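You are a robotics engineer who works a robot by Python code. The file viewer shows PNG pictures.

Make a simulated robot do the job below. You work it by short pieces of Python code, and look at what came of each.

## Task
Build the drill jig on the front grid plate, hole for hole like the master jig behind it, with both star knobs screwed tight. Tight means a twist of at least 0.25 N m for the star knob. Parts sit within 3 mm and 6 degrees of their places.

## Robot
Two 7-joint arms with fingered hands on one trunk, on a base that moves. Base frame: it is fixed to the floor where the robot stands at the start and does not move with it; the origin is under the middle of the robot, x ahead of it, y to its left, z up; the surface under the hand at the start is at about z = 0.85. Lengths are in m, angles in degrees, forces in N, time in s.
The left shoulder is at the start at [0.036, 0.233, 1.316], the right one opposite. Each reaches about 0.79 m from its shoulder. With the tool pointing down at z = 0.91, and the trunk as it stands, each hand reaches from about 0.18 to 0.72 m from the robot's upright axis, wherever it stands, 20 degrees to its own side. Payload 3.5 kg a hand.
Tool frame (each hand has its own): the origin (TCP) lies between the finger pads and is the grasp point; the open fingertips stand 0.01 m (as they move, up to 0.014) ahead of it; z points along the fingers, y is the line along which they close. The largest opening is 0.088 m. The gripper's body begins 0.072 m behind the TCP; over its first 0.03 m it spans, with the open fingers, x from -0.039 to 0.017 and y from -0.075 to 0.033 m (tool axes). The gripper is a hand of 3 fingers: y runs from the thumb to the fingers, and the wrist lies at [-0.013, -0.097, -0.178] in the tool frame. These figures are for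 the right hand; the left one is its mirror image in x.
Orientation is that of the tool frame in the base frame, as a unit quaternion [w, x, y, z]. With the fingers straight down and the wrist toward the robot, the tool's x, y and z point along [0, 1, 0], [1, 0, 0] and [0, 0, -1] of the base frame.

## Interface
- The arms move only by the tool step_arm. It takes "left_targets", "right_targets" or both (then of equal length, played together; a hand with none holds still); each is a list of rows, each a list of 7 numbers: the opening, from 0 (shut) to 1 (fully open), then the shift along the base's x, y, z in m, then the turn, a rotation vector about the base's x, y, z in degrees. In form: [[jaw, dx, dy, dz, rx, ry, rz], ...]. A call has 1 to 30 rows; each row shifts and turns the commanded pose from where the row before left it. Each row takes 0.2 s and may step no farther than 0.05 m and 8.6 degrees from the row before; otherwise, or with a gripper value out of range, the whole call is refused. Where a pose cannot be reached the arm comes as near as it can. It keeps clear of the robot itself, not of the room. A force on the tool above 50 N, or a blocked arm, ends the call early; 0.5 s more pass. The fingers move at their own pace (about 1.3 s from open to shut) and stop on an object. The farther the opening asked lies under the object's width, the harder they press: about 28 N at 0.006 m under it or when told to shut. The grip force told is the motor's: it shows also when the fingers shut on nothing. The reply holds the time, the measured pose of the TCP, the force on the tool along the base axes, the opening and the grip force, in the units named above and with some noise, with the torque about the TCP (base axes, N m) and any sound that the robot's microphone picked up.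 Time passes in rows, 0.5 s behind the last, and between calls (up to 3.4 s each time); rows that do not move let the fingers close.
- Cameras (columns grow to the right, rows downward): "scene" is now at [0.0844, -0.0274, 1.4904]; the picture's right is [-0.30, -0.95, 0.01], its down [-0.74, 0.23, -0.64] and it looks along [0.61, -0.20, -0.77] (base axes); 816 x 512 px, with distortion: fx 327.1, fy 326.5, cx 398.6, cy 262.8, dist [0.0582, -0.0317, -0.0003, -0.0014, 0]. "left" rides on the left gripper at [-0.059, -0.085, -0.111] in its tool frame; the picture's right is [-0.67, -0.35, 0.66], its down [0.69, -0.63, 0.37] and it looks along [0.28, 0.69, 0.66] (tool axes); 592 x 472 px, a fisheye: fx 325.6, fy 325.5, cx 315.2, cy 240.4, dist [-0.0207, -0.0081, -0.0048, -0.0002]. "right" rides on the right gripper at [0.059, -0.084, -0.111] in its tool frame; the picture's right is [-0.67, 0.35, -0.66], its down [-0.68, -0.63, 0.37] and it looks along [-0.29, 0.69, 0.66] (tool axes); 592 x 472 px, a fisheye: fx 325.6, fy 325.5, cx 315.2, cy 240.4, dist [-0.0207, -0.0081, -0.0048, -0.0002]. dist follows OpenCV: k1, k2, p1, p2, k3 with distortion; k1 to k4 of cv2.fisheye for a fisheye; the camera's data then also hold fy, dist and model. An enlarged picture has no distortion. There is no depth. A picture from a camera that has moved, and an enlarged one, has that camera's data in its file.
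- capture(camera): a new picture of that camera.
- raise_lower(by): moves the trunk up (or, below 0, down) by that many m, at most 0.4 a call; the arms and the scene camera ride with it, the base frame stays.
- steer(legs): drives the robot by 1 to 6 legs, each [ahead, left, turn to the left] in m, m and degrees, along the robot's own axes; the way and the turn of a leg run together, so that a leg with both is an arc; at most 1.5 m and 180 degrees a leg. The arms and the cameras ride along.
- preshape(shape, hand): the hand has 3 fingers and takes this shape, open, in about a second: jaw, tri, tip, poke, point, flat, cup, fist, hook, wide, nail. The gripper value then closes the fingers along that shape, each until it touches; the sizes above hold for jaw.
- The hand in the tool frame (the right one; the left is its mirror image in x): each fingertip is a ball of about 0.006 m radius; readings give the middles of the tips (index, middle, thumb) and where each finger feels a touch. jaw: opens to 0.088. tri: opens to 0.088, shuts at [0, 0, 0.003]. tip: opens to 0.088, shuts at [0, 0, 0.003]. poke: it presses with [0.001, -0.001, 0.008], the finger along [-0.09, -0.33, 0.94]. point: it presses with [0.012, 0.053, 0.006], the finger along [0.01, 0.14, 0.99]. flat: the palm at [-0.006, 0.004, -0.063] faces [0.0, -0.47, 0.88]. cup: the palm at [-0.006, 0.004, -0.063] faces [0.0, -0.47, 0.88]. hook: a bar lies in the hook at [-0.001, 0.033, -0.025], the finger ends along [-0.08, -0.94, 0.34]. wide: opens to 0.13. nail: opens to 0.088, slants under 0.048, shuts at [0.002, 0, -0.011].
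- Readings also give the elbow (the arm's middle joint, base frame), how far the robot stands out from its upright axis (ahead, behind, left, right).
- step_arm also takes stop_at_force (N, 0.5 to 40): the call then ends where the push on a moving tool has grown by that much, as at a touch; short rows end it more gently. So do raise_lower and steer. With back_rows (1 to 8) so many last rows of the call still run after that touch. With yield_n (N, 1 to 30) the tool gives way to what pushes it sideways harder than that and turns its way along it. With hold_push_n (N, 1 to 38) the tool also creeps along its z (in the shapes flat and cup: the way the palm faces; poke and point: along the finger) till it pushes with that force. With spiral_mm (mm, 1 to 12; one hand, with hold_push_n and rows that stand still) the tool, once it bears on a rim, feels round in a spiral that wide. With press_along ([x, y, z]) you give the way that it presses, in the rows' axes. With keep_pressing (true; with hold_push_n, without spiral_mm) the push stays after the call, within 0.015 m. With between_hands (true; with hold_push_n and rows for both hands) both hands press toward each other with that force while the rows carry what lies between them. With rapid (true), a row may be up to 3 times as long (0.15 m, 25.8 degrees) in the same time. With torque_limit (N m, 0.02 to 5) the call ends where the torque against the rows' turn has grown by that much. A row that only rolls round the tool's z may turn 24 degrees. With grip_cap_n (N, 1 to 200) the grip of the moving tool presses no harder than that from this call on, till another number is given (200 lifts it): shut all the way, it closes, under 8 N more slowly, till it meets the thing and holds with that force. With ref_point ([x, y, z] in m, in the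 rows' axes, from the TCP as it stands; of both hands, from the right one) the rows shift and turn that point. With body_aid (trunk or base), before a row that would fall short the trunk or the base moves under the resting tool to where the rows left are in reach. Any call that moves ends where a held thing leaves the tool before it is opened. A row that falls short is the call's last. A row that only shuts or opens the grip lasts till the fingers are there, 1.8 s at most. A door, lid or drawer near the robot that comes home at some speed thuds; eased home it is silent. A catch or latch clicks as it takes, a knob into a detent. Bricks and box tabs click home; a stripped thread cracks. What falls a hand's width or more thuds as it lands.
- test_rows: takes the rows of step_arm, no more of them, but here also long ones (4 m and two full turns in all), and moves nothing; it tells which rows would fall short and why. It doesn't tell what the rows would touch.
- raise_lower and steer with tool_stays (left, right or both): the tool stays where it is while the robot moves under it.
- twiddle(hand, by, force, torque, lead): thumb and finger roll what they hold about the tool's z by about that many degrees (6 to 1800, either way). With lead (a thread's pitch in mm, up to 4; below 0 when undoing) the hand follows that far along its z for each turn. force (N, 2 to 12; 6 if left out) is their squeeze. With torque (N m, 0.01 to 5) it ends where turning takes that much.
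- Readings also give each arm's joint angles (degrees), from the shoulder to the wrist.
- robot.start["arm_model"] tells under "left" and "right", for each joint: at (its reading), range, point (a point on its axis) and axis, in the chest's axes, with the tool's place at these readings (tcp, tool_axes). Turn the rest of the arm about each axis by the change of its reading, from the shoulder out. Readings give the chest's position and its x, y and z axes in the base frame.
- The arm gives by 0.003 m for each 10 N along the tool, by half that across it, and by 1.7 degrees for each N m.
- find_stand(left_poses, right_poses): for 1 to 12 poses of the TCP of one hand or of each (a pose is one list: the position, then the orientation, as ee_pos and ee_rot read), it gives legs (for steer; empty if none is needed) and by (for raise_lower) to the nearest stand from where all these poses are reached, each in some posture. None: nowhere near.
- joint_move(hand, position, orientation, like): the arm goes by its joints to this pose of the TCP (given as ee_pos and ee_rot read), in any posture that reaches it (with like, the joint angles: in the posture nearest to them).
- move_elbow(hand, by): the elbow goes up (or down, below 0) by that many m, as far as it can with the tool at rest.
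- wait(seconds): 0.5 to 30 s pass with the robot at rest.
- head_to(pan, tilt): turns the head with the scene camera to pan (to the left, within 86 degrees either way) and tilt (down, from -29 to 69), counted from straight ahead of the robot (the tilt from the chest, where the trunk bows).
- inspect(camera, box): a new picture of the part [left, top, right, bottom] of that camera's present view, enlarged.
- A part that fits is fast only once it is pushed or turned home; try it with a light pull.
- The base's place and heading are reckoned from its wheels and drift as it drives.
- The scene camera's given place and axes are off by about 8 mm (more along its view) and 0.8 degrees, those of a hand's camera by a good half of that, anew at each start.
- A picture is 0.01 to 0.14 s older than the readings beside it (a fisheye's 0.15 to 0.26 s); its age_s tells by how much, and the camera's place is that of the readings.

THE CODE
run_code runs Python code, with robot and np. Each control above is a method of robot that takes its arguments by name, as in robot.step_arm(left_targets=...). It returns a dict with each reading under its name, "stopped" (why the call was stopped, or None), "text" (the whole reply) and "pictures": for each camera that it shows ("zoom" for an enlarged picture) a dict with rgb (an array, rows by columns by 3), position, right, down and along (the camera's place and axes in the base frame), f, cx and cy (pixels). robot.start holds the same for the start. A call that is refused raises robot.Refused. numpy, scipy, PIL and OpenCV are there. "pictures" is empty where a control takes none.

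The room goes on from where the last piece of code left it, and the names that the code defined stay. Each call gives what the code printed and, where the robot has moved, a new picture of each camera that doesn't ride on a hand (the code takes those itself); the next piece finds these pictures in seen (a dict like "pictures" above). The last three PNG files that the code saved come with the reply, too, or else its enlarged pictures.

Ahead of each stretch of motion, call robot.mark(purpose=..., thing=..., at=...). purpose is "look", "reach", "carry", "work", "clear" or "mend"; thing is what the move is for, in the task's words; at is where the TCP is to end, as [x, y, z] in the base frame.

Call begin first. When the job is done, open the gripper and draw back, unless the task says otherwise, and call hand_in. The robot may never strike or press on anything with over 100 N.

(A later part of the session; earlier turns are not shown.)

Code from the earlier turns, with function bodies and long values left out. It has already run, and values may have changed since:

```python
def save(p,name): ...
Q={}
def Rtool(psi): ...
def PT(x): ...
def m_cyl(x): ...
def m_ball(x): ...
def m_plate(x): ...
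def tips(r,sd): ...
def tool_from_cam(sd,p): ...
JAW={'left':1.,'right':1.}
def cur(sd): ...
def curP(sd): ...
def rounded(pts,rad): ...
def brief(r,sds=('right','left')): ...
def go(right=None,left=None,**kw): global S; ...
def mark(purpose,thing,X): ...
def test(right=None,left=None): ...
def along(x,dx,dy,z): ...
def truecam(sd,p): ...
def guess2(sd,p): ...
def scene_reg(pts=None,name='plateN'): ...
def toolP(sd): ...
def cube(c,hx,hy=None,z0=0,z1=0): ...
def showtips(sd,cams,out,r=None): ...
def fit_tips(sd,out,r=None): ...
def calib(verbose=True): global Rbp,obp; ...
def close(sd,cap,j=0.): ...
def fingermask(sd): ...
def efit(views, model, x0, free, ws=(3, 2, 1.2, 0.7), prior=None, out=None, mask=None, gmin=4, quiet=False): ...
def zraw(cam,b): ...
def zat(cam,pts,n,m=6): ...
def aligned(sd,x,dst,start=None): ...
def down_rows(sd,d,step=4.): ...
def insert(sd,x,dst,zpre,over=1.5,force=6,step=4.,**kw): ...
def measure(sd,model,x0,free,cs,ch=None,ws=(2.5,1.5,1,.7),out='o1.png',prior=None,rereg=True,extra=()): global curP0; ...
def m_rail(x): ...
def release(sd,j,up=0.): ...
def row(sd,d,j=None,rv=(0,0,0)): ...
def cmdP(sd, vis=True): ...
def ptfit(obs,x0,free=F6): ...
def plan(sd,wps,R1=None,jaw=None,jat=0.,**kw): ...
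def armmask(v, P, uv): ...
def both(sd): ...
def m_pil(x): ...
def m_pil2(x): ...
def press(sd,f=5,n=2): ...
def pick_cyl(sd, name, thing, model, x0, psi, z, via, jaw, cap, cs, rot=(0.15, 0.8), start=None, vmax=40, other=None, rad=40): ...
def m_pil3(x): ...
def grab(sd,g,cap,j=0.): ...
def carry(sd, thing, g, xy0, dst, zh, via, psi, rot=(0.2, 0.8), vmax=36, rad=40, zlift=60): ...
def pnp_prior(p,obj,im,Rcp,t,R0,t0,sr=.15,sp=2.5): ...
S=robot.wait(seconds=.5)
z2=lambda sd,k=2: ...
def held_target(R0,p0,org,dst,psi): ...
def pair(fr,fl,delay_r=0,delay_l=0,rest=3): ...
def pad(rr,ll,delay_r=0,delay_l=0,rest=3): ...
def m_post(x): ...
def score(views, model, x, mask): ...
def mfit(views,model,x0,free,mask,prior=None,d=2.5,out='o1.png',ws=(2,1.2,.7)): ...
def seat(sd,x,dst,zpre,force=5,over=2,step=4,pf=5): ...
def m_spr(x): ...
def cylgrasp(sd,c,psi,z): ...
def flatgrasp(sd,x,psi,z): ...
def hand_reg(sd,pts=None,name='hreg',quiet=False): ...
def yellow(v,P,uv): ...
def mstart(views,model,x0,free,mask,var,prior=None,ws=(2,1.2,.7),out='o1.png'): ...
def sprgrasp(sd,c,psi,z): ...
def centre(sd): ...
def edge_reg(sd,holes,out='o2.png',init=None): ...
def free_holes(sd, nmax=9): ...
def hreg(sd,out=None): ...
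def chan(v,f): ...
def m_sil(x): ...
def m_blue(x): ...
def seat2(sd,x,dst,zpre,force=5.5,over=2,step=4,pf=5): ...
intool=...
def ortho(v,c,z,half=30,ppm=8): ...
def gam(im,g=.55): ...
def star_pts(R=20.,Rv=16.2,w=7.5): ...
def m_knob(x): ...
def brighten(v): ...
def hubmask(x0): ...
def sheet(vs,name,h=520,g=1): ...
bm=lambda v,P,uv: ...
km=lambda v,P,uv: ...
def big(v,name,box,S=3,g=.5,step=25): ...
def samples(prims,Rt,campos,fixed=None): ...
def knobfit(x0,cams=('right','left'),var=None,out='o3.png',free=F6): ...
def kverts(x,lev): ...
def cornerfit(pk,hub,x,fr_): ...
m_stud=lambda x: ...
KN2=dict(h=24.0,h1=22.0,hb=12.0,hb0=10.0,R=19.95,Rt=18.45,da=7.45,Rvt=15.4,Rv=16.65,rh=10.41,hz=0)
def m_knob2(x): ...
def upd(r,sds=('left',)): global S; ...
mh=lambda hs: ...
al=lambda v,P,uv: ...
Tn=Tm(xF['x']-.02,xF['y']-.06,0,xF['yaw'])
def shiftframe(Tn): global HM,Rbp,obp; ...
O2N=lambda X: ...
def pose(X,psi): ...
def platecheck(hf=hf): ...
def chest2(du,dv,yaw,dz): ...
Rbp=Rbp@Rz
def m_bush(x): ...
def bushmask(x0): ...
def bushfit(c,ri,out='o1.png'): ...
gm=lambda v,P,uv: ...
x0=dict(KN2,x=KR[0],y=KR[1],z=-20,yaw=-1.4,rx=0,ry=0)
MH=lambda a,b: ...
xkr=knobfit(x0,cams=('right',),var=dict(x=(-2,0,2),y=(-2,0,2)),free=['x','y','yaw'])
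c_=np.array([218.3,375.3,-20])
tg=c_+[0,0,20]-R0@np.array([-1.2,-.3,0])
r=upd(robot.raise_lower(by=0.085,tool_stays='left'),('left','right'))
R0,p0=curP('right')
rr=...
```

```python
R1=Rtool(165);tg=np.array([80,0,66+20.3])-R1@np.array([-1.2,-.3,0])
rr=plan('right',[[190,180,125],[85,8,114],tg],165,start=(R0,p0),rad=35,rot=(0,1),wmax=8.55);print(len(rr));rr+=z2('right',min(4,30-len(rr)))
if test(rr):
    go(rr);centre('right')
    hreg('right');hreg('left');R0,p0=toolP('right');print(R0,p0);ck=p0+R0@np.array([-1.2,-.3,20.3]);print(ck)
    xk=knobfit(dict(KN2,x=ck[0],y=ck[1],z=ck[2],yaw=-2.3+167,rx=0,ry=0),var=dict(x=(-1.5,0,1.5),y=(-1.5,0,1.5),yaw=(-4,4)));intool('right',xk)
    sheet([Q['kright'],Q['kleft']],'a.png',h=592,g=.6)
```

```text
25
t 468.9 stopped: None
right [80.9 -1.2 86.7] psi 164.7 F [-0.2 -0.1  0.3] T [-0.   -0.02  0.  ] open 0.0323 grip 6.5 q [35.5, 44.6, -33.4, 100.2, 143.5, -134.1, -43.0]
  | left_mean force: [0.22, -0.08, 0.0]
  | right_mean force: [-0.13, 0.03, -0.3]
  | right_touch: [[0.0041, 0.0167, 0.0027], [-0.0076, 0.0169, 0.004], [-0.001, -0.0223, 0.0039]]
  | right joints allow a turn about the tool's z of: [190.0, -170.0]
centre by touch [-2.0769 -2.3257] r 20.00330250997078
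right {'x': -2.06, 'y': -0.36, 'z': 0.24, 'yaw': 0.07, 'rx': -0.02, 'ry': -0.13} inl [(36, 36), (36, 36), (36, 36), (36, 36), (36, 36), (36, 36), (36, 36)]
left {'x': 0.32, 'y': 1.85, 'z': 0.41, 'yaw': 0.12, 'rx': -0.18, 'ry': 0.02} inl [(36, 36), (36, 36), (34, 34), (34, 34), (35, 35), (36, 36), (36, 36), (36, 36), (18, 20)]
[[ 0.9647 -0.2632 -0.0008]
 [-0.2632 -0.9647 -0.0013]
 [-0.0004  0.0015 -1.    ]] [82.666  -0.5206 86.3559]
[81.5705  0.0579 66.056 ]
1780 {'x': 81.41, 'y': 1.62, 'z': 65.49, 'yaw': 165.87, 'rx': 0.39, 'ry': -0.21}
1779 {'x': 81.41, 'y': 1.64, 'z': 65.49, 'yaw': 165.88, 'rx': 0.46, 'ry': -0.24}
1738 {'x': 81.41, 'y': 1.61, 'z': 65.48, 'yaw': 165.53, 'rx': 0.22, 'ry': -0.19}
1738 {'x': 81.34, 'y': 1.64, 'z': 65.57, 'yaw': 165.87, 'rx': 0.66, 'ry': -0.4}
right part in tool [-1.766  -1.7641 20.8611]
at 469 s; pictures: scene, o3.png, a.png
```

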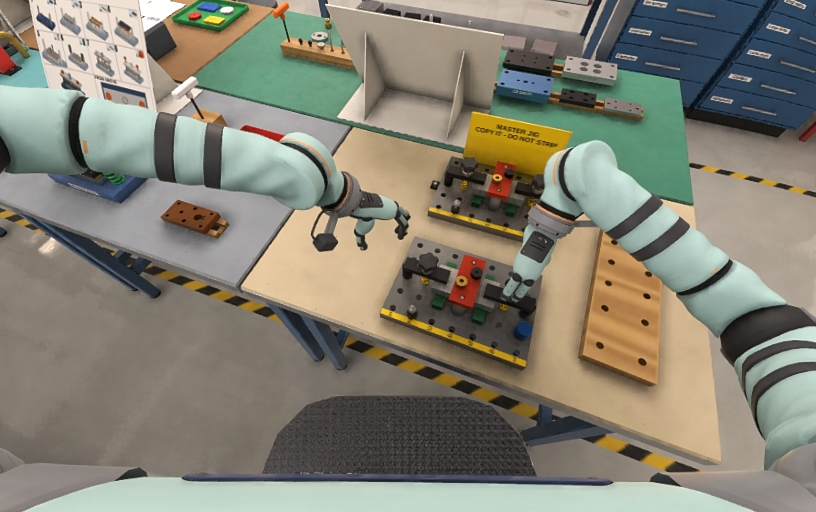

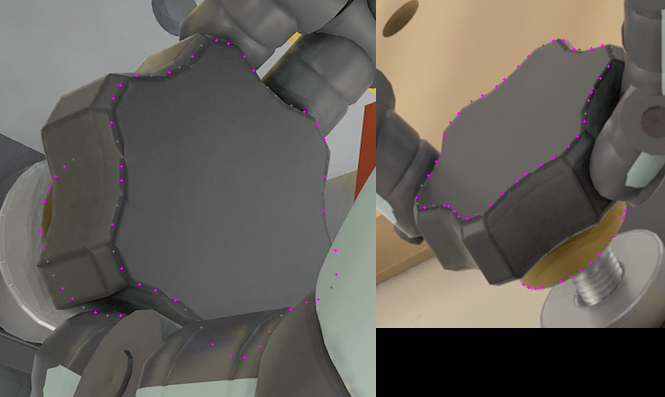

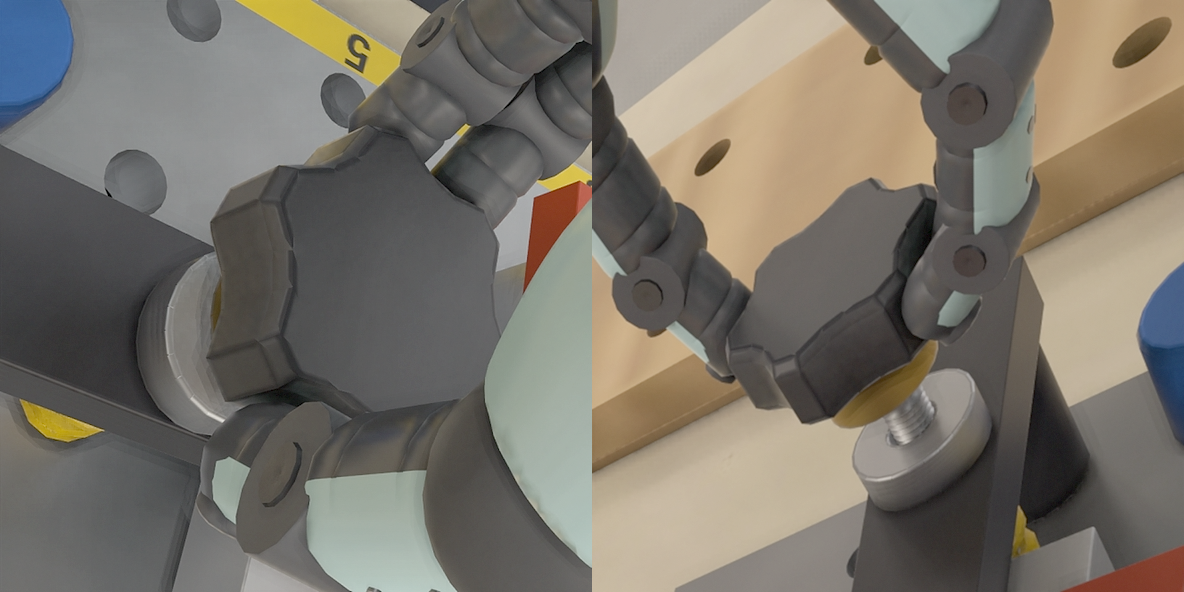

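```python
p1=p0+[80-xk['x'],0-xk['y'],63.6-xk['z']]
go(plan('right',[p1],R0,start=(R0,p0),N=2)+z2('right',3))
hreg('right');hreg('left');R0,p0=toolP('right')
xk=knobfit(dict(xk,x=80,y=0,z=63.6),var=dict(x=(-1,1),y=(-1,1),z=(-1,1)));intool('right',xk)
```

```text
t 469.9 stopped: None
right [80.4 -2.8 85.4] psi 164.7 F [-0.6 -0.4 -1.3] T [ 0.04 -0.01  0.03] open 0.0323 grip 7.3 q [35.2, 44.5, -33.4, 100.6, 143.1, -133.9, -42.9]
  | left_mean force: [-0.03, -0.16, 0.08]
  | right_mean force: [0.04, 0.03, -0.18]
  | right_touch: [[0.0037, 0.0168, 0.0034], [-0.0078, 0.0158, 0.0028], [-0.0015, -0.0226, 0.0028]]
  | right joints allow a turn about the tool's z of: [190.0, -170.0]
right {'x': -1.35, 'y': 0.25, 'z': 0.87, 'yaw': 0.02, 'rx': -0.0, 'ry': 0.03} inl [(36, 36), (36, 36), (36, 36), (36, 36), (36, 36), (36, 36)]
left {'x': 0.24, 'y': 1.83, 'z': 0.43, 'yaw': 0.11, 'rx': -0.19, 'ry': 0.02} inl [(36, 36), (36, 36), (34, 34), (33, 33), (36, 36), (36, 36), (36, 36), (36, 36), (19, 19)]
1696 {'x': 80.12, 'y': -0.8, 'z': 63.99, 'yaw': 166.28, 'rx': 0.6, 'ry': -0.52}
1681 {'x': 80.21, 'y': -0.87, 'z': 63.87, 'yaw': 165.84, 'rx': -0.28, 'ry': -0.27}
1677 {'x': 80.01, 'y': -0.82, 'z': 64.09, 'yaw': 166.7, 'rx': 0.61, 'ry': -0.73}
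1659 {'x': 80.09, 'y': -0.86, 'z': 64.07, 'yaw': 165.64, 'rx': 0.02, 'ry': -1.32}
right part in tool [-1.7892 -1.8142 20.6964]
at 470 s; pictures: scene, o3.png
```

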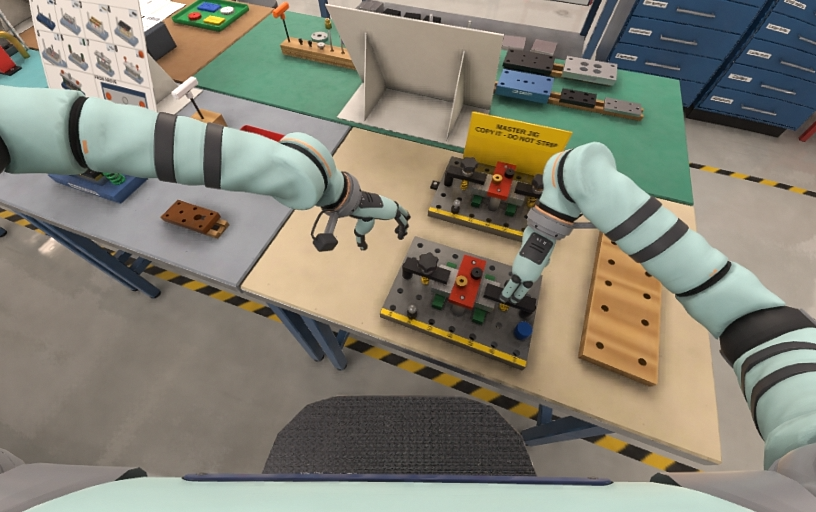

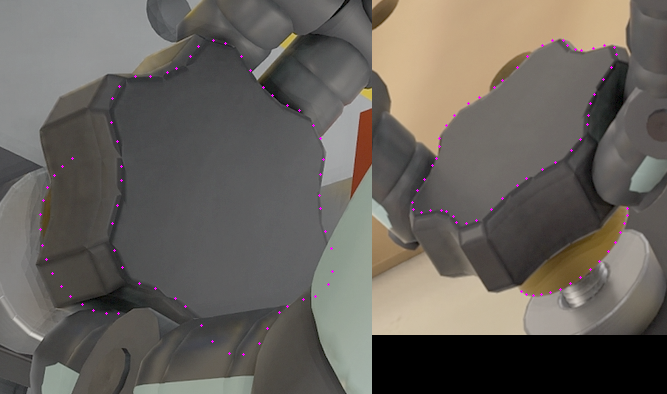

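```python
mark('work','star knob',[81.3,-2.2,80.3])
go([row('right',[-.1,.7,0])]+z2('right',8),hold_push_n=4);centre('right')
hreg('right');hreg('left');R0,p0=toolP('right');print(p0)
xk=knobfit(dict(xk,x=80,y=0,z=p0[2]-20.3),var=dict(x=(-1,1),y=(-1,1),z=(-1,1)));intool('right',xk)
```

```text
t 471.9 stopped: None
right [80.1 -2.4 81.6] psi 164.7 F [ 0.4 -0.7  3.8] T [-0.02 -0.01  0.02] open 0.0324 grip 7.2 q [34.9, 44.0, -33.4, 99.8, 142.4, -134.0, -43.7]
  | left_mean force: [-0.13, 0.03, -0.03]
  | right_mean force: [-0.38, -0.24, 2.05]
  | right_touch: [[0.0044, 0.0171, 0.0032], [-0.0082, 0.0159, 0.0027], [-0.0004, -0.0225, 0.0026]]
  | right joints allow a turn about the tool's z of: [190.0, -170.0]
centre by touch [-0.0956 -2.446 ] r 20.056324399955525
right {'x': -1.41, 'y': 0.99, 'z': 1.35, 'yaw': 0.03, 'rx': -0.01, 'ry': 0.02} inl [(36, 36), (36, 36), (36, 36), (36, 36), (36, 36), (36, 36)]
left {'x': 0.27, 'y': 1.89, 'z': 0.42, 'yaw': 0.11, 'rx': -0.19, 'ry': 0.02} inl [(36, 36), (36, 36), (34, 34), (34, 34), (35, 35), (36, 36), (36, 36), (36, 36), (17, 18)]
[81.3295 -2.2347 80.0987]
1693 {'x': 79.79, 'y': -0.01, 'z': 60.11, 'yaw': 166.69, 'rx': 0.78, 'ry': 0.4}
1692 {'x': 79.79, 'y': -0.0, 'z': 60.1, 'yaw': 166.66, 'rx': 0.8, 'ry': 0.4}
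1685 {'x': 79.81, 'y': 0.02, 'z': 60.1, 'yaw': 166.52, 'rx': 0.84, 'ry': 0.36}
1680 {'x': 80.07, 'y': -0.04, 'z': 59.9, 'yaw': 165.73, 'rx': -0.16, 'ry': 0.67}
right part in tool [-2.0453 -1.7713 19.9913]
at 472 s; pictures: scene, o3.png
```

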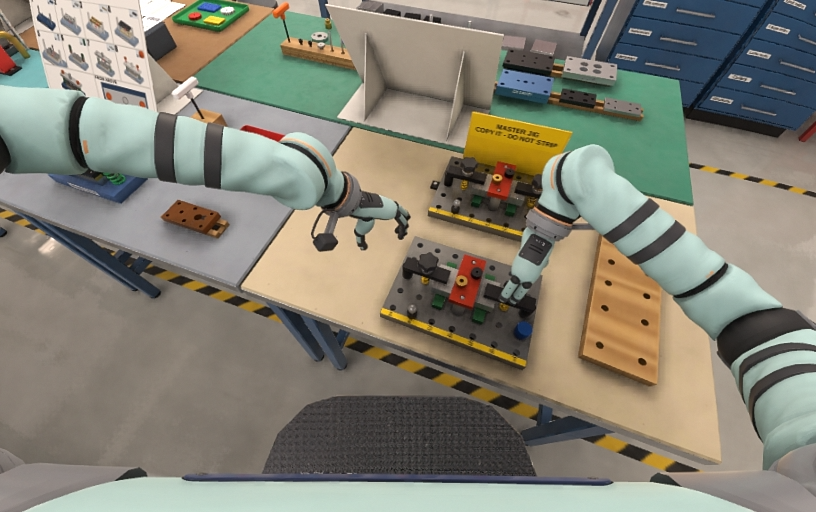

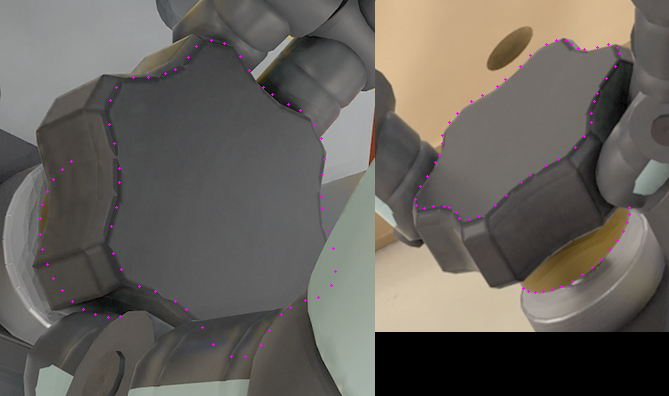

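```python
ref=[float(v) for v in Rbp@R0@np.array([-1.2,-2.2,0])/1000]
stp=[4,7]+[8.3]*15+[7,4];rr=[row('right',[0,0,0],None,[0,0,-a]) for a in stp]+z2('right',2);print(sum(stp))
if test(rr):
    mark('work','star knob',[78,2,79.5])
    r=go(rr,hold_push_n=4,ref_point=ref,torque_limit=0.3);centre('right')
    hreg('right');hreg('left');R0,p0=toolP('right');print(R0,p0)
    ps=np.degrees(np.arctan2(-R0[0,1],R0[1,1]))
    xk=knobfit(dict(KN2,x=80,y=0,z=59.5,yaw=166.5+ps-164.7,rx=0,ry=0),var=dict(yaw=(-8,0,8),z=(-1,1)));intool('right',xk)
    platecheck()
```

```text
146.5
t 476.3 stopped: None
right [76.4  1.4 79.4] psi 18.8 F [-0.5  0.7  3.6] T [0. 0. 0.] open 0.0327 grip 6.9 q [2.2, 22.6, -19.0, 136.4, 43.0, -117.0, 70.6]
  | left_mean force: [-0.23, -0.36, 0.27]
  | right_mean force: [-0.14, 1.03, 2.89]
  | right_touch: [[0.0032, 0.0164, 0.0029], [-0.0077, 0.0162, 0.0034], [-0.0008, -0.0213, 0.0018]]
  | right joints allow a turn about the tool's z of: [50.0, -310.0]
centre by touch [-1.912  -2.1198] r 19.212397137765333
right {'x': -0.14, 'y': -0.38, 'z': 2.39, 'yaw': 0.24, 'rx': -0.07, 'ry': -0.06} inl [(34, 35), (36, 36), (36, 36), (36, 36), (36, 36), (33, 35), (36, 36), (36, 36), (0, 0)]
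left {'x': -0.53, 'y': 0.6, 'z': 0.13, 'yaw': 0.24, 'rx': -0.18, 'ry': -0.11} inl [(36, 36), (36, 36), (34, 34), (34, 34), (35, 35), (36, 36), (36, 36), (36, 36), (19, 20)]
[[-0.948  -0.3184 -0.0007]
 [-0.3184  0.948  -0.0006]
 [ 0.0009 -0.0003 -1.    ]] [77.327   1.2787 78.7821]
1961 {'x': 79.78, 'y': -0.15, 'z': 59.59, 'yaw': 22.41, 'rx': -0.2, 'ry': 0.61}
1953 {'x': 79.75, 'y': -0.12, 'z': 59.6, 'yaw': 22.72, 'rx': -0.35, 'ry': 0.57}
1950 {'x': 79.8, 'y': -0.14, 'z': 59.57, 'yaw': 22.66, 'rx': -0.33, 'ry': 0.59}
1949 {'x': 79.79, 'y': -0.1, 'z': 59.57, 'yaw': 22.66, 'rx': -0.21, 'ry': 0.65}
right part in tool [-1.8892 -2.1298 19.1934]
{'x': -0.12, 'y': 0.15, 'yaw': 0.12} inl [(241, 432)]
at 476 s; pictures: scene, o3.png, o2.png
```

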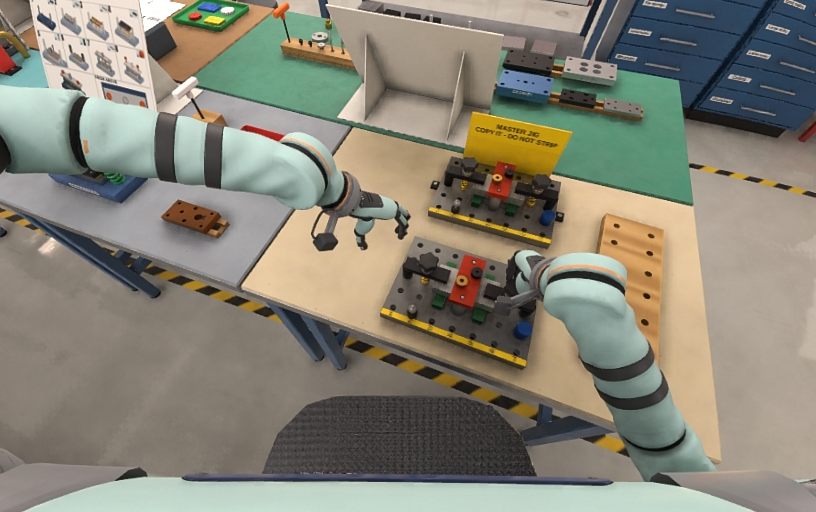

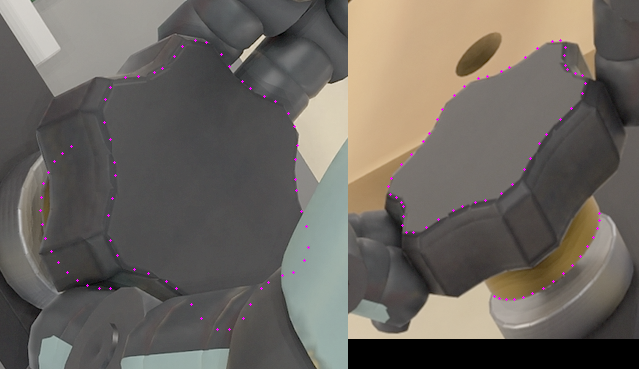

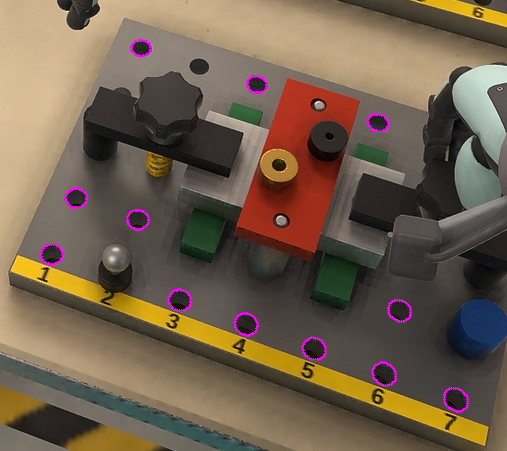

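```python
R0,p0=cmdP('right');R1=Rtool(55);kin=np.array([-.7,-.3,0]);pk_=np.array([80,0,79.6])-R1@kin
JAW['right']=.66
rr=[[.66,0,0,0,0,0,0]]+plan('right',[pk_+[0,0,24]],R1,start=(R0,p0),rot=(.1,1),wmax=8.4,jaw=1.0)
if test(rr):
    mark('work','star knob',pk_);go(rr)
    r=upd(robot.preshape(shape='tip',hand='right'),('right',));JAW['right']=1.0;print(r['right_fingertips'])
    hreg('right');hreg('left');R0,p0=toolP('right');print(p0)
    xk=knobfit(dict(xk,x=80,y=0,rx=0,ry=0),var=dict(yaw=(-10,0,10)),free=['x','y','z','yaw'])
    if abs(xk['x']-80)<1 and abs(xk['y'])<1 and r['right_fingertips'][1][2]<-.025:
        go(plan('right',[pk_],R1,start=(R0,p0),N=5,jaw=.62)+[[.62,0,0,0,0,0,0]]*2,stop_at_force=6);print(S['right_fingertips'])
        hreg('right');R0,p0=toolP('right');print(p0,R0.T@(np.array([80,0,59.5])-p0))
    save(robot.capture(camera='left')['pictures']['left'],'left.png')
```

```text
t 479.3 stopped: None
right [ 79.1   1.5 103.8] psi 54.7 F [ 0.2 -0.2  0.3] T [ 0.03 -0.    0.01] open 0.087 grip 0.1 q [5.9, 37.9, -12.3, 135.2, 71.5, -101.4, 38.3]
  | right joints allow a turn about the tool's z of: [90.0, -280.0]
t 480.2 stopped: None
right [ 78.9   1.3 103.8] psi 54.5 F [-0.2 -0.2 -0.3] T [-0.    0.01 -0.01] open 0.0806 grip 0.0 q [5.9, 37.8, -12.3, 135.2, 71.5, -101.4, 38.4]
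[[0.0015, 0.0491, 0.0012], [-0.0082, -0.0026, -0.0349], [-0.0004, -0.0512, 0.0007]]
right {'x': -0.26, 'y': -0.0, 'z': 1.57, 'yaw': 0.03, 'rx': -0.07, 'ry': -0.06} inl [(34, 36), (35, 36), (36, 36), (36, 36), (36, 36), (36, 36), (21, 24), (24, 25), (26, 27)]
left {'x': -0.01, 'y': 1.69, 'z': 1.01, 'yaw': 0.02, 'rx': -0.21, 'ry': 0.05} inl [(36, 36), (36, 36), (34, 34), (32, 32), (34, 34), (36, 36), (36, 36), (36, 36), (18, 18)]
[ 80.3473   0.4541 102.7655]
2419 {'x': 80.11, 'y': 0.25, 'z': 59.48, 'yaw': 23.7}
2403 {'x': 80.11, 'y': 0.25, 'z': 59.48, 'yaw': 23.61}
2235 {'x': 79.93, 'y': -0.01, 'z': 59.61, 'yaw': 22.42}
t 481.9 stopped: None
right [77.5 -0.7 80.6] psi 55.1 F [-0.8 -0.7  0.2] T [ 0.01 -0.01  0.02] open 0.0554 grip 0.0 q [3.2, 36.1, -13.3, 132.5, 67.4, -96.3, 32.8]
  | left_mean force: [-0.03, -0.26, -0.56]
  | right_mean force: [-0.03, 0.19, -0.42]
  | right joints allow a turn about the tool's z of: [90.0, -280.0]
[[0.0001, 0.0334, 0.0024], [-0.0076, -0.0027, -0.0392], [-0.0005, -0.0342, 0.0023]]
right {'x': 0.01, 'y': 1.55, 'z': 1.9, 'yaw': 0.02, 'rx': -0.06, 'ry': -0.11} inl [(34, 35), (35, 36), (36, 36), (36, 36), (36, 36), (36, 36), (7, 9), (0, 0), (14, 18)]
[78.689  -0.5934 79.2278] [-1.3153 -0.74   19.7226]
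at 482 s; pictures: scene, o3.png, left.png
```

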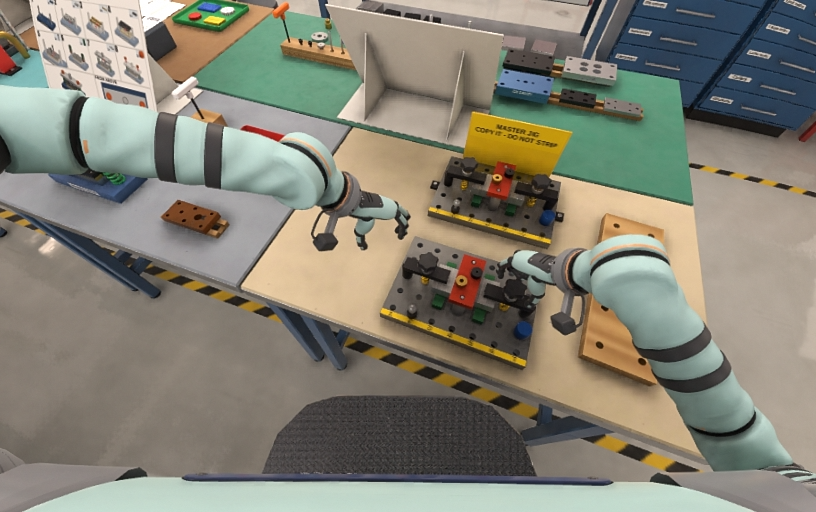

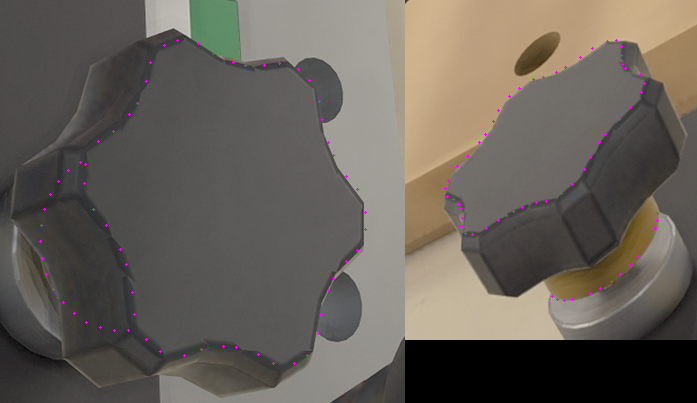

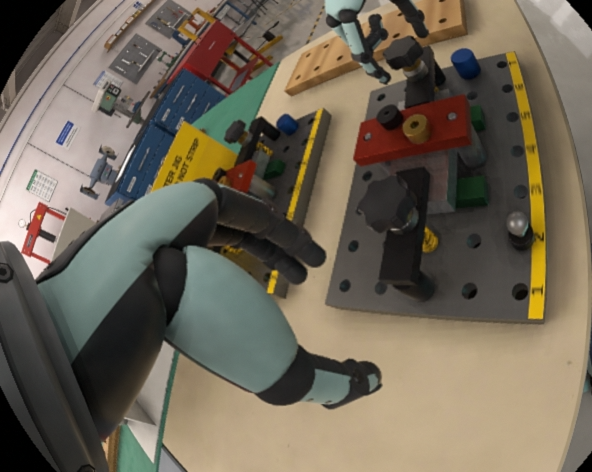

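```python
mark('work','star knob',pk_-[0,0,4])
r=upd(robot.twiddle(hand='right',by=880,force=6,torque=0.1,lead=1.45),('right',));print(r['right_fingertips'])
hreg('right');hreg('left');R0,p0=toolP('right');print(p0,R0.T@(np.array([80,0,59.5])-p0))
xk=knobfit(dict(KN2,x=80,y=0,z=56,yaw=0,rx=0,ry=0),var=dict(yaw=(0,10,20,30,40,50),z=(-.8,.8)),free=['x','y','z','yaw'])
```

```text
t 537.9 stopped: None
right [79.1 -0.4 75.7] psi 55.1 F [-0.4 -0.1  0.4] T [-0.01  0.01 -0.04] open 0.0433 grip 0.0 q [2.8, 35.9, -13.4, 132.2, 66.8, -95.7, 32.1]
  | left_mean force: [0.11, -0.12, -0.05]
  | right_mean force: [0.0, 0.69, 0.1]
  | fingers rolled: 877.0
  | strokes: 27
[[0.0078, 0.0264, 0.0033], [-0.0064, -0.0025, -0.0421], [-0.0072, -0.0287, 0.0028]]
right {'x': 0.98, 'y': -5.22, 'z': 0.1, 'yaw': 0.07, 'rx': 1.34, 'ry': 0.07} inl [(35, 36), (35, 35), (29, 35), (36, 36), (36, 36), (36, 36), (8, 11), (8, 15), (9, 17)]
left {'x': 0.07, 'y': 1.69, 'z': 0.89, 'yaw': 0.03, 'rx': -0.21, 'ry': 0.05} inl [(36, 36), (36, 36), (34, 34), (33, 33), (34, 34), (36, 36), (36, 36), (36, 36), (19, 19)]
[78.9453  1.216  74.0385] [ 0.0504 -1.3395 14.5658]
2105 {'x': 80.45, 'y': 0.35, 'z': 55.12, 'yaw': 22.21}
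2100 {'x': 80.45, 'y': 0.33, 'z': 55.14, 'yaw': 22.26}
2059 {'x': 80.36, 'y': 0.34, 'z': 55.16, 'yaw': 22.66}
1908 {'x': 79.99, 'y': -0.29, 'z': 55.38, 'yaw': 20.47}
at 538 s; pictures: scene, o3.png
```

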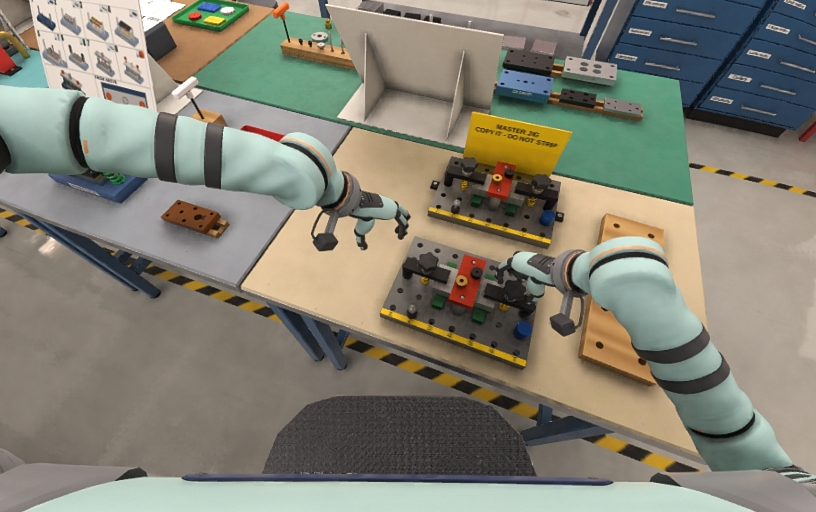

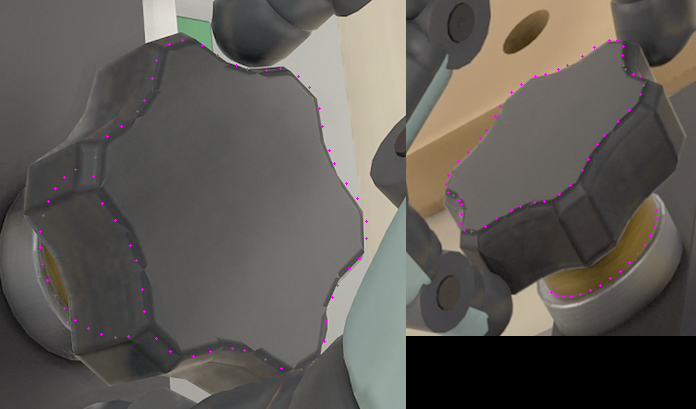

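```python
print(np.round(np.array(free_holes('right'))*1000))
hs=[h for h in free_holes('right',12) if h[1]<0 and abs(h[0]+.08)>.01 or (h[1]>.07 and h[1]<.1 and h[0]<0)];print(np.round(np.array(hs)*1000))
edge_reg('right',hs,out='o2.png');R0,p0=toolP('right');print(p0,R0.T@(np.array([80,0,59.5])-p0))
xk=knobfit(dict(xk,x=80,y=0),var=dict(z=(-.6,0,.6)),free=['x','y','z','yaw'])
xl=knobfit(dict(KN2,x=-80,y=0,z=54.7,yaw=36.5,rx=0,ry=0),var=dict(z=(-.6,0,.6)),free=['x','y','z','yaw'],out='o1.png')
```

```text
[[ 120.  -80.    0.]
 [  80.  -80.    0.]
 [  80.  -40.    0.]
 [  40.  -80.    0.]
 [   0.  -80.    0.]
 [ -40.  -80.    0.]
 [  80.   80.    0.]
 [  40.   80.    0.]
 [-120.  -80.    0.]]
[[ 120.  -80.    0.]
 [  80.  -80.    0.]
 [  80.  -40.    0.]
 [  40.  -80.    0.]
 [   0.  -80.    0.]
 [ -40.  -80.    0.]
 [-120.  -80.    0.]
 [-120.  -40.    0.]
 [-120.   80.    0.]]
{'x': 0.71, 'y': -0.73, 'z': 0.6, 'yaw': 0.07, 'rx': -0.04, 'ry': -0.01} inl [(35, 35), (35, 36), (35, 35), (36, 36), (36, 36), (36, 36), (10, 16), (36, 36), (36, 36)]
[79.0511 -0.6024 75.8654] [-1.1113 -0.4278 16.3607]
2165 {'x': 80.03, 'y': 0.29, 'z': 55.36, 'yaw': 22.66}
2162 {'x': 80.04, 'y': 0.29, 'z': 55.36, 'yaw': 22.67}
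2160 {'x': 80.04, 'y': 0.29, 'z': 55.36, 'yaw': 22.64}
2139 {'x': -79.99, 'y': -0.11, 'z': 54.72, 'yaw': 38.29}
2138 {'x': -79.99, 'y': -0.11, 'z': 54.72, 'yaw': 38.25}
2138 {'x': -80.0, 'y': -0.1, 'z': 54.72, 'yaw': 38.24}
at 538 s; pictures: o2.png, o3.png, o1.png
```

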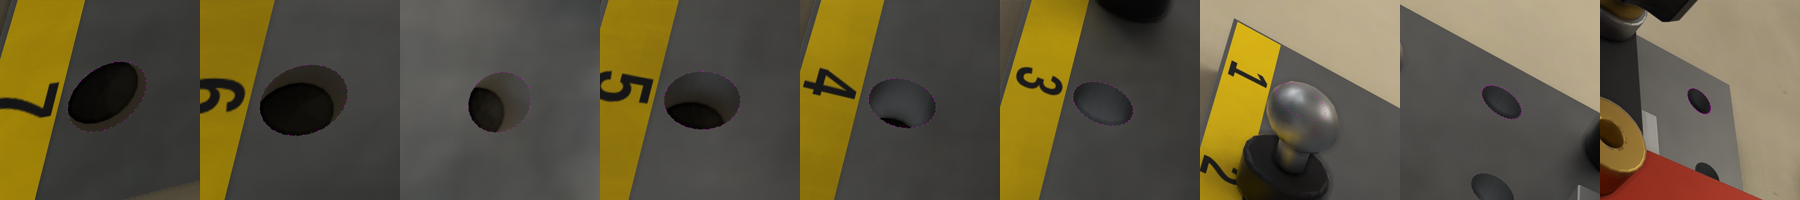

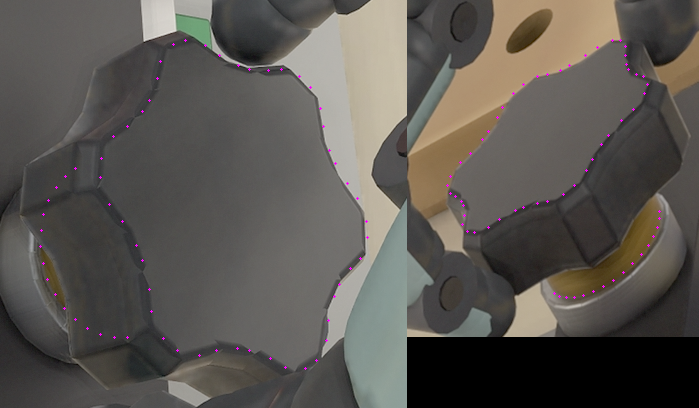

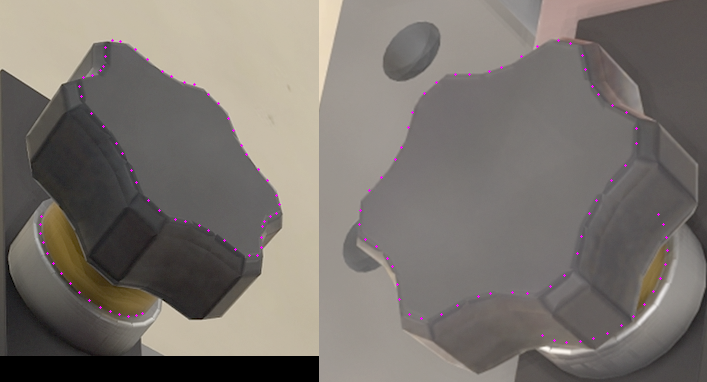

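```python
HSR=[np.array([a,b,0])/1000 for a,b in((120,-80),(80,-80),(80,-40),(40,-80),(0,-80),(-40,-80),(-120,-40),(-120,80))]
r=upd(robot.twiddle(hand='right',by=130,force=6,torque=0.1,lead=1.45),('right',));print(r['right_fingertips'])
edge_reg('right',HSR,out=None);hreg('left');R0,p0=toolP('right');print(p0,R0.T@(np.array([80,0,59.5])-p0))
xk=knobfit(dict(KN2,x=80,y=0,z=54.9,yaw=0,rx=0,ry=0),var=dict(yaw=(0,10,20,30,40,50),z=(-.4,.4)),free=['x','y','z','yaw'])
```

```text
t 549.1 stopped: the twist at the wrist rose to the torque asked for
right [78.8 -0.7 75.2] psi 55.1 F [-0.1 -0.1  0.7] T [-0.03 -0.04  0.01] open 0.0441 grip 0.1 q [2.8, 35.8, -13.5, 132.1, 66.6, -95.6, 32.1]
  | left_mean force: [-0.1, 0.03, -0.1]
  | right_mean force: [-0.15, -0.32, 0.06]
  | fingers rolled: 115.0
  | strokes: 4
  | stopped: the twist at the wrist rose to the torque asked for
[[0.0033, 0.0262, 0.0024], [-0.007, -0.0022, -0.0435], [-0.0028, -0.0286, 0.0031]]
{'x': -1.25, 'y': 0.6, 'z': 1.39, 'yaw': -0.06, 'rx': -0.04, 'ry': -0.08} inl [(34, 34), (35, 36), (36, 36), (36, 36), (36, 36), (36, 36), (36, 36), (36, 36)]
left {'x': 0.1, 'y': 1.67, 'z': 1.04, 'yaw': 0.02, 'rx': -0.2, 'ry': 0.05} inl [(36, 36), (36, 36), (34, 34), (32, 32), (34, 34), (36, 36), (36, 36), (36, 36), (20, 20)]
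[78.6913 -0.7475 75.3408] [-1.433  -0.6349 15.8349]
2164 {'x': 79.94, 'y': 0.25, 'z': 54.97, 'yaw': 61.48}
2159 {'x': 79.91, 'y': 0.26, 'z': 54.98, 'yaw': 1.65}
2157 {'x': 79.91, 'y': 0.25, 'z': 54.99, 'yaw': 1.71}
2156 {'x': 79.91, 'y': 0.26, 'z': 54.98, 'yaw': 1.69}
at 549 s; pictures: scene, o3.png
```

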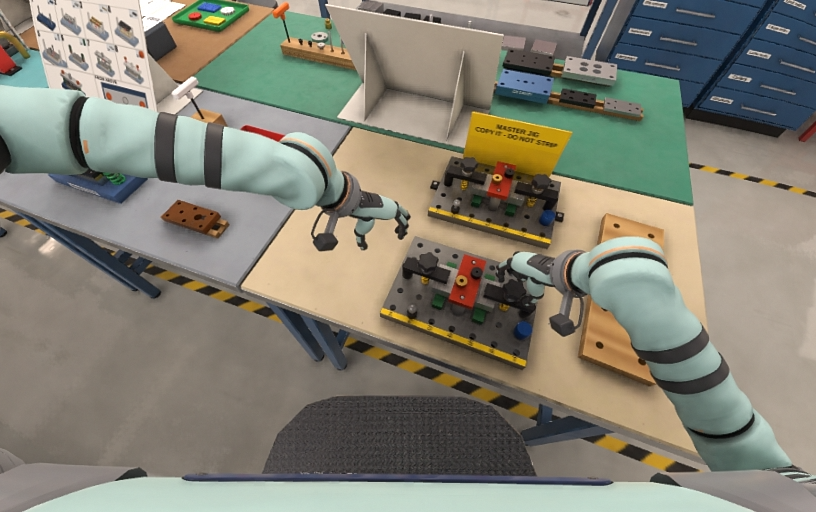

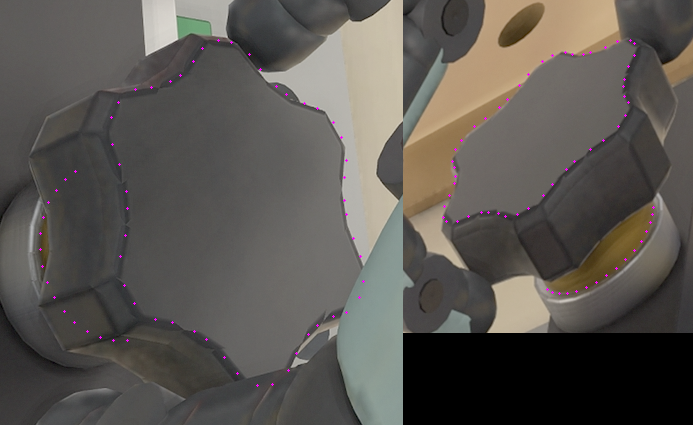

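```python
kin=np.array([-1.7,-1.7,0]);R1=Rtool(55);pk_=np.array([80,0,75.0])-R1@kin
JAW['right']=.62
rr=[[.62,0,0,0,0,0,0]]+plan('right',[pk_+[0,0,27]],R1,start=(R0,p0),N=4,jaw=1.0)
mark('reach','star knob',pk_);go(rr)
r=upd(robot.preshape(shape='jaw',hand='right'),('right',));JAW['right']=1.0;print(r['right_fingertips'])
edge_reg('right',HSR,out=None);R0,p0=toolP('right');print(p0)
if r['right_fingertips'][1][1]>.035:
    go(plan('right',[pk_],R1,start=(R0,p0),N=5,jaw=.62)+[[.62,0,0,0,0,0,0]]*2,stop_at_force=6);print(S['right_fingertips'])
    edge_reg('right',HSR,out=None);R0,p0=toolP('right');print(p0,R0.T@(np.array([80,0,55])-p0))
save(robot.capture(camera='right')['pictures']['right'],'right.png')
```

```text
t 550.8 stopped: None
right [ 76.8  -0.9 103.1] psi 55.0 F [-0.1 -0.1 -0.7] T [ 0.02 -0.01 -0.01] open 0.0789 grip 0.1 q [5.9, 37.5, -12.7, 135.2, 70.9, -101.1, 37.9]
  | right joints allow a turn about the tool's z of: [90.0, -280.0]
t 551.9 stopped: None
right [ 76.7  -1.1 103. ] psi 55.1 F [-0.7 -0.7  0.2] T [0.01 0.03 0.01] open 0.0802 grip 0.0 q [5.9, 37.4, -12.7, 135.1, 70.9, -101.0, 37.8]
[[0.0048, 0.0463, 0.0032], [-0.0084, 0.045, 0.0048], [0.0012, -0.0508, 0.0006]]
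{'x': -1.52, 'y': 0.17, 'z': 1.14, 'yaw': 0.03, 'rx': -0.02, 'ry': -0.07} inl [(34, 36), (36, 36), (36, 36), (36, 36), (36, 36), (36, 36), (36, 36), (36, 36)]
[ 77.1209  -0.4742 102.1388]
t 558.7 stopped: None
right [77.7  0.7 75.7] psi 55.1 F [-0.9  0.8 -0.5] T [0.04 0.   0.01] open 0.0545 grip 0.0 q [2.7, 35.0, -13.0, 131.9, 66.7, -96.2, 31.4]
  | left_mean force: [-0.35, -0.19, -0.19]
  | right_mean force: [0.17, 0.0, -0.23]
  | right joints allow a turn about the tool's z of: [80.0, -280.0]
[[0.0048, 0.0332, 0.0023], [-0.0087, 0.0337, 0.0035], [0.0006, -0.0335, 0.0012]]
{'x': 0.18, 'y': -0.26, 'z': 1.48, 'yaw': 0.06, 'rx': 0.01, 'ry': 0.0} inl [(34, 34), (35, 36), (36, 36), (36, 36), (36, 36), (36, 36), (36, 36), (36, 36)]
[79.1195  0.3311 74.3514] [-0.3011 -0.8846 19.3517]
at 559 s; pictures: scene, right.png
```

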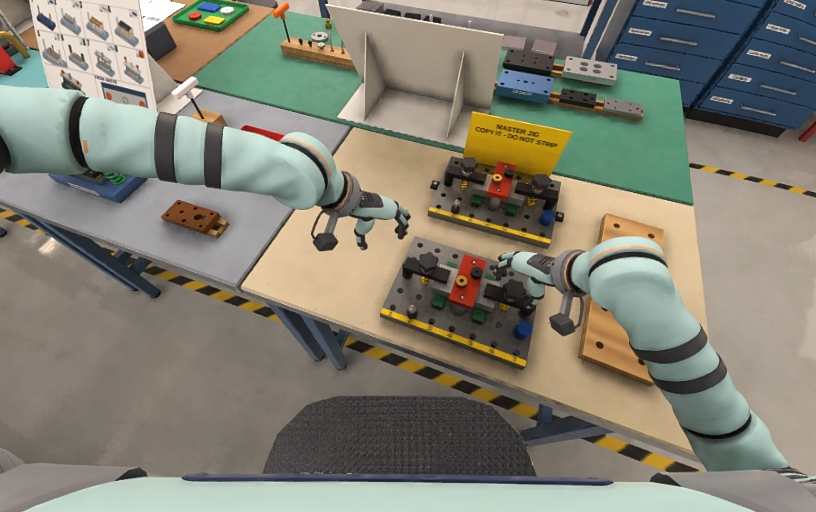

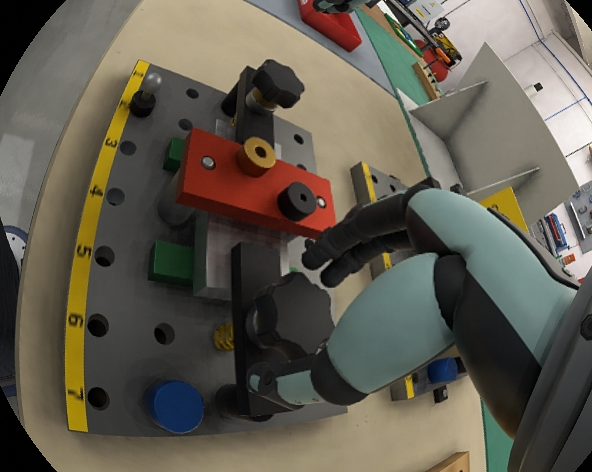

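```python
d=R0@np.array([1.1,.4,0])+[0,0,.3]
mark('work','star knob',pk_)
r=go([row('right',d,0.0)]+[row('right',[0,0,0],0.0)]*5,grip_cap_n=15);print(r['right_fingertips']);cc=centre('right')
edge_reg('right',HSR,out=None);R0,p0=toolP('right');e=R0.T@(np.array([80,0,55])-p0);print(p0,e)
if cc is not None and np.linalg.norm(r['right_ft_force'])<6:
    ref=[float(v) for v in Rbp@R0@np.array([e[0]+.6,e[1]-.2,0])/1000]
    r=go([row('right',[0,0,0],None,[0,0,-2.5])]*26,torque_limit=0.38,ref_point=ref);print(r['right_fingertips']);centre('right')
    edge_reg('right',HSR,out=None);hreg('left')
    xk=knobfit(dict(KN2,x=80,y=0,z=54.8,yaw=0,rx=0,ry=0),var=dict(yaw=(0,-10,-20,-30,-40,-50)),free=['x','y','z','yaw'])
```

```text
t 560.4 stopped: None
right [76.9 -1.4 75.4] psi 55.1 F [-0.5 -2.1 -0.5] T [-0.    0.04  0.03] open 0.0325 grip 14.5 q [2.6, 34.9, -13.2, 132.1, 66.5, -96.4, 31.8]
  | left_mean force: [0.06, -0.08, -0.11]
  | right_mean force: [-0.01, 0.35, 0.16]
  | right_touch: [[0.0035, 0.0175, 0.0032], [-0.0088, 0.0179, 0.0029], [0.0001, -0.0194, 0.0028]]
  | right joints allow a turn about the tool's z of: [80.0, -280.0]
[[0.005, 0.0202, 0.0034], [-0.0101, 0.0214, 0.0023], [0.0, -0.0238, 0.0028]]
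centre by touch [-3.2414 -0.4855] r 19.207393609159634
{'x': -1.33, 'y': -0.29, 'z': 1.99, 'yaw': 0.04, 'rx': 0.01, 'ry': 0.01} inl [(35, 35), (35, 36), (35, 35), (36, 36), (36, 36), (36, 36), (36, 36), (36, 36)]
[78.019  -1.4929 74.7917] [-2.4216 -0.7477 19.7849]
t 567.1 stopped: stopped in row 22 (right hand): the torque grew by the amount asked; the commanded pose is now the measured one
right [76.9 -0.8 76.5] psi 6.5 F [-0.7  2.2  0.1] T [ 0.02 -0.04  0.32] open 0.0307 grip 15.1 q [0.5, 12.8, -19.1, 135.2, 32.7, -123.2, 76.3]
  | right_touch: [[0.0023, 0.0182, 0.0037], [-0.0084, 0.0187, 0.0041], [0.0014, -0.0198, 0.0016]]
  | right joints allow a turn about the tool's z of: [30.0, -330.0]
  | stopped in row 22 (right hand): the torque grew by the amount asked; the commanded pose is now the measured one
[[0.0029, 0.0205, 0.0035], [-0.0099, 0.0222, 0.0043], [0.0013, -0.0238, 0.0016]]
centre by touch [-3.9431 -0.6628] r 19.86911117866814
{'x': -0.19, 'y': -0.43, 'z': 1.3, 'yaw': 0.14, 'rx': -0.11, 'ry': 0.08} inl [(26, 26), (36, 36), (36, 36), (34, 36), (36, 36), (36, 36), (36, 36), (36, 36)]
left {'x': 0.77, 'y': 1.99, 'z': 0.72, 'yaw': 0.02, 'rx': -0.23, 'ry': 0.09} inl [(36, 36), (36, 36), (34, 34), (35, 35), (34, 34), (36, 36), (36, 36), (36, 36), (20, 20)]
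1805 {'x': 79.0, 'y': -0.73, 'z': 55.53, 'yaw': -39.22}
1777 {'x': 79.43, 'y': -0.54, 'z': 55.28, 'yaw': -38.69}
1761 {'x': 79.5, 'y': -0.25, 'z': 55.16, 'yaw': -37.7}
1268 {'x': 78.32, 'y': -0.62, 'z': 55.27, 'yaw': -28.55}
at 567 s; pictures: scene, o3.png
```

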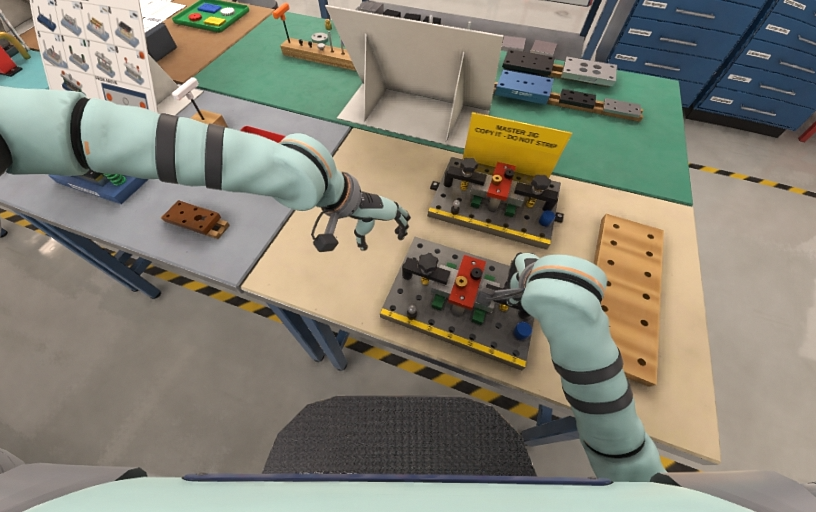

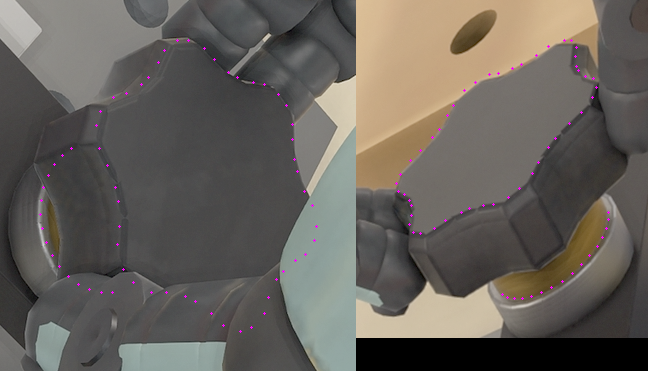

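```python
R0,p0=toolP('right');ref=[float(v) for v in Rbp@R0@np.array([-1.8,-.8,0])/1000]
r=go([row('right',[0,0,0],None,[0,0,-2.])]*3+z2('right',2),torque_limit=0.1,ref_point=ref);print(r['right_fingertips'])
edge_reg('right',HSR,out=None);hreg('left')
xk=knobfit(dict(KN2,x=80,y=0,z=54.8,yaw=-42,rx=0,ry=0),var=dict(yaw=(-4,0,4)),free=['z','yaw'])
```

```text
t 568.8 stopped: None
right [74.  -0.3 75.5] psi 0.1 F [-8.8  4.9 -0.3] T [ 0.06 -0.    0.11] open 0.0294 grip 14.8 q [1.3, 11.2, -20.8, 134.7, 30.3, -127.8, 83.9]
  | left_mean force: [0.51, -0.23, -0.05]
  | right_mean force: [7.41, 5.6, -0.22]
  | right_touch: [[0.0024, 0.0184, 0.0033], [-0.0079, 0.0196, 0.004], [0.0043, -0.0166, 0.0017]]
  | right joints allow a turn about the tool's z of: [30.0, -330.0]
[[0.0036, 0.0198, 0.0034], [-0.0099, 0.0233, 0.0044], [0.0061, -0.0208, 0.002]]
{'x': -0.45, 'y': 1.6, 'z': 1.62, 'yaw': -0.17, 'rx': -0.05, 'ry': 0.21} inl [(29, 29), (36, 36), (36, 36), (34, 35), (35, 36), (36, 36), (6, 6), (30, 30)]
left {'x': 0.4, 'y': 1.13, 'z': 0.38, 'yaw': -0.07, 'rx': -0.26, 'ry': -0.04} inl [(36, 36), (36, 36), (34, 34), (33, 33), (34, 34), (36, 36), (36, 36), (36, 36), (19, 20)]
1550 {'z': 54.88, 'yaw': -37.56}
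1546 {'z': 54.88, 'yaw': -36.97}
1546 {'z': 54.87, 'yaw': -37.12}
at 569 s; pictures: scene, o3.png
```

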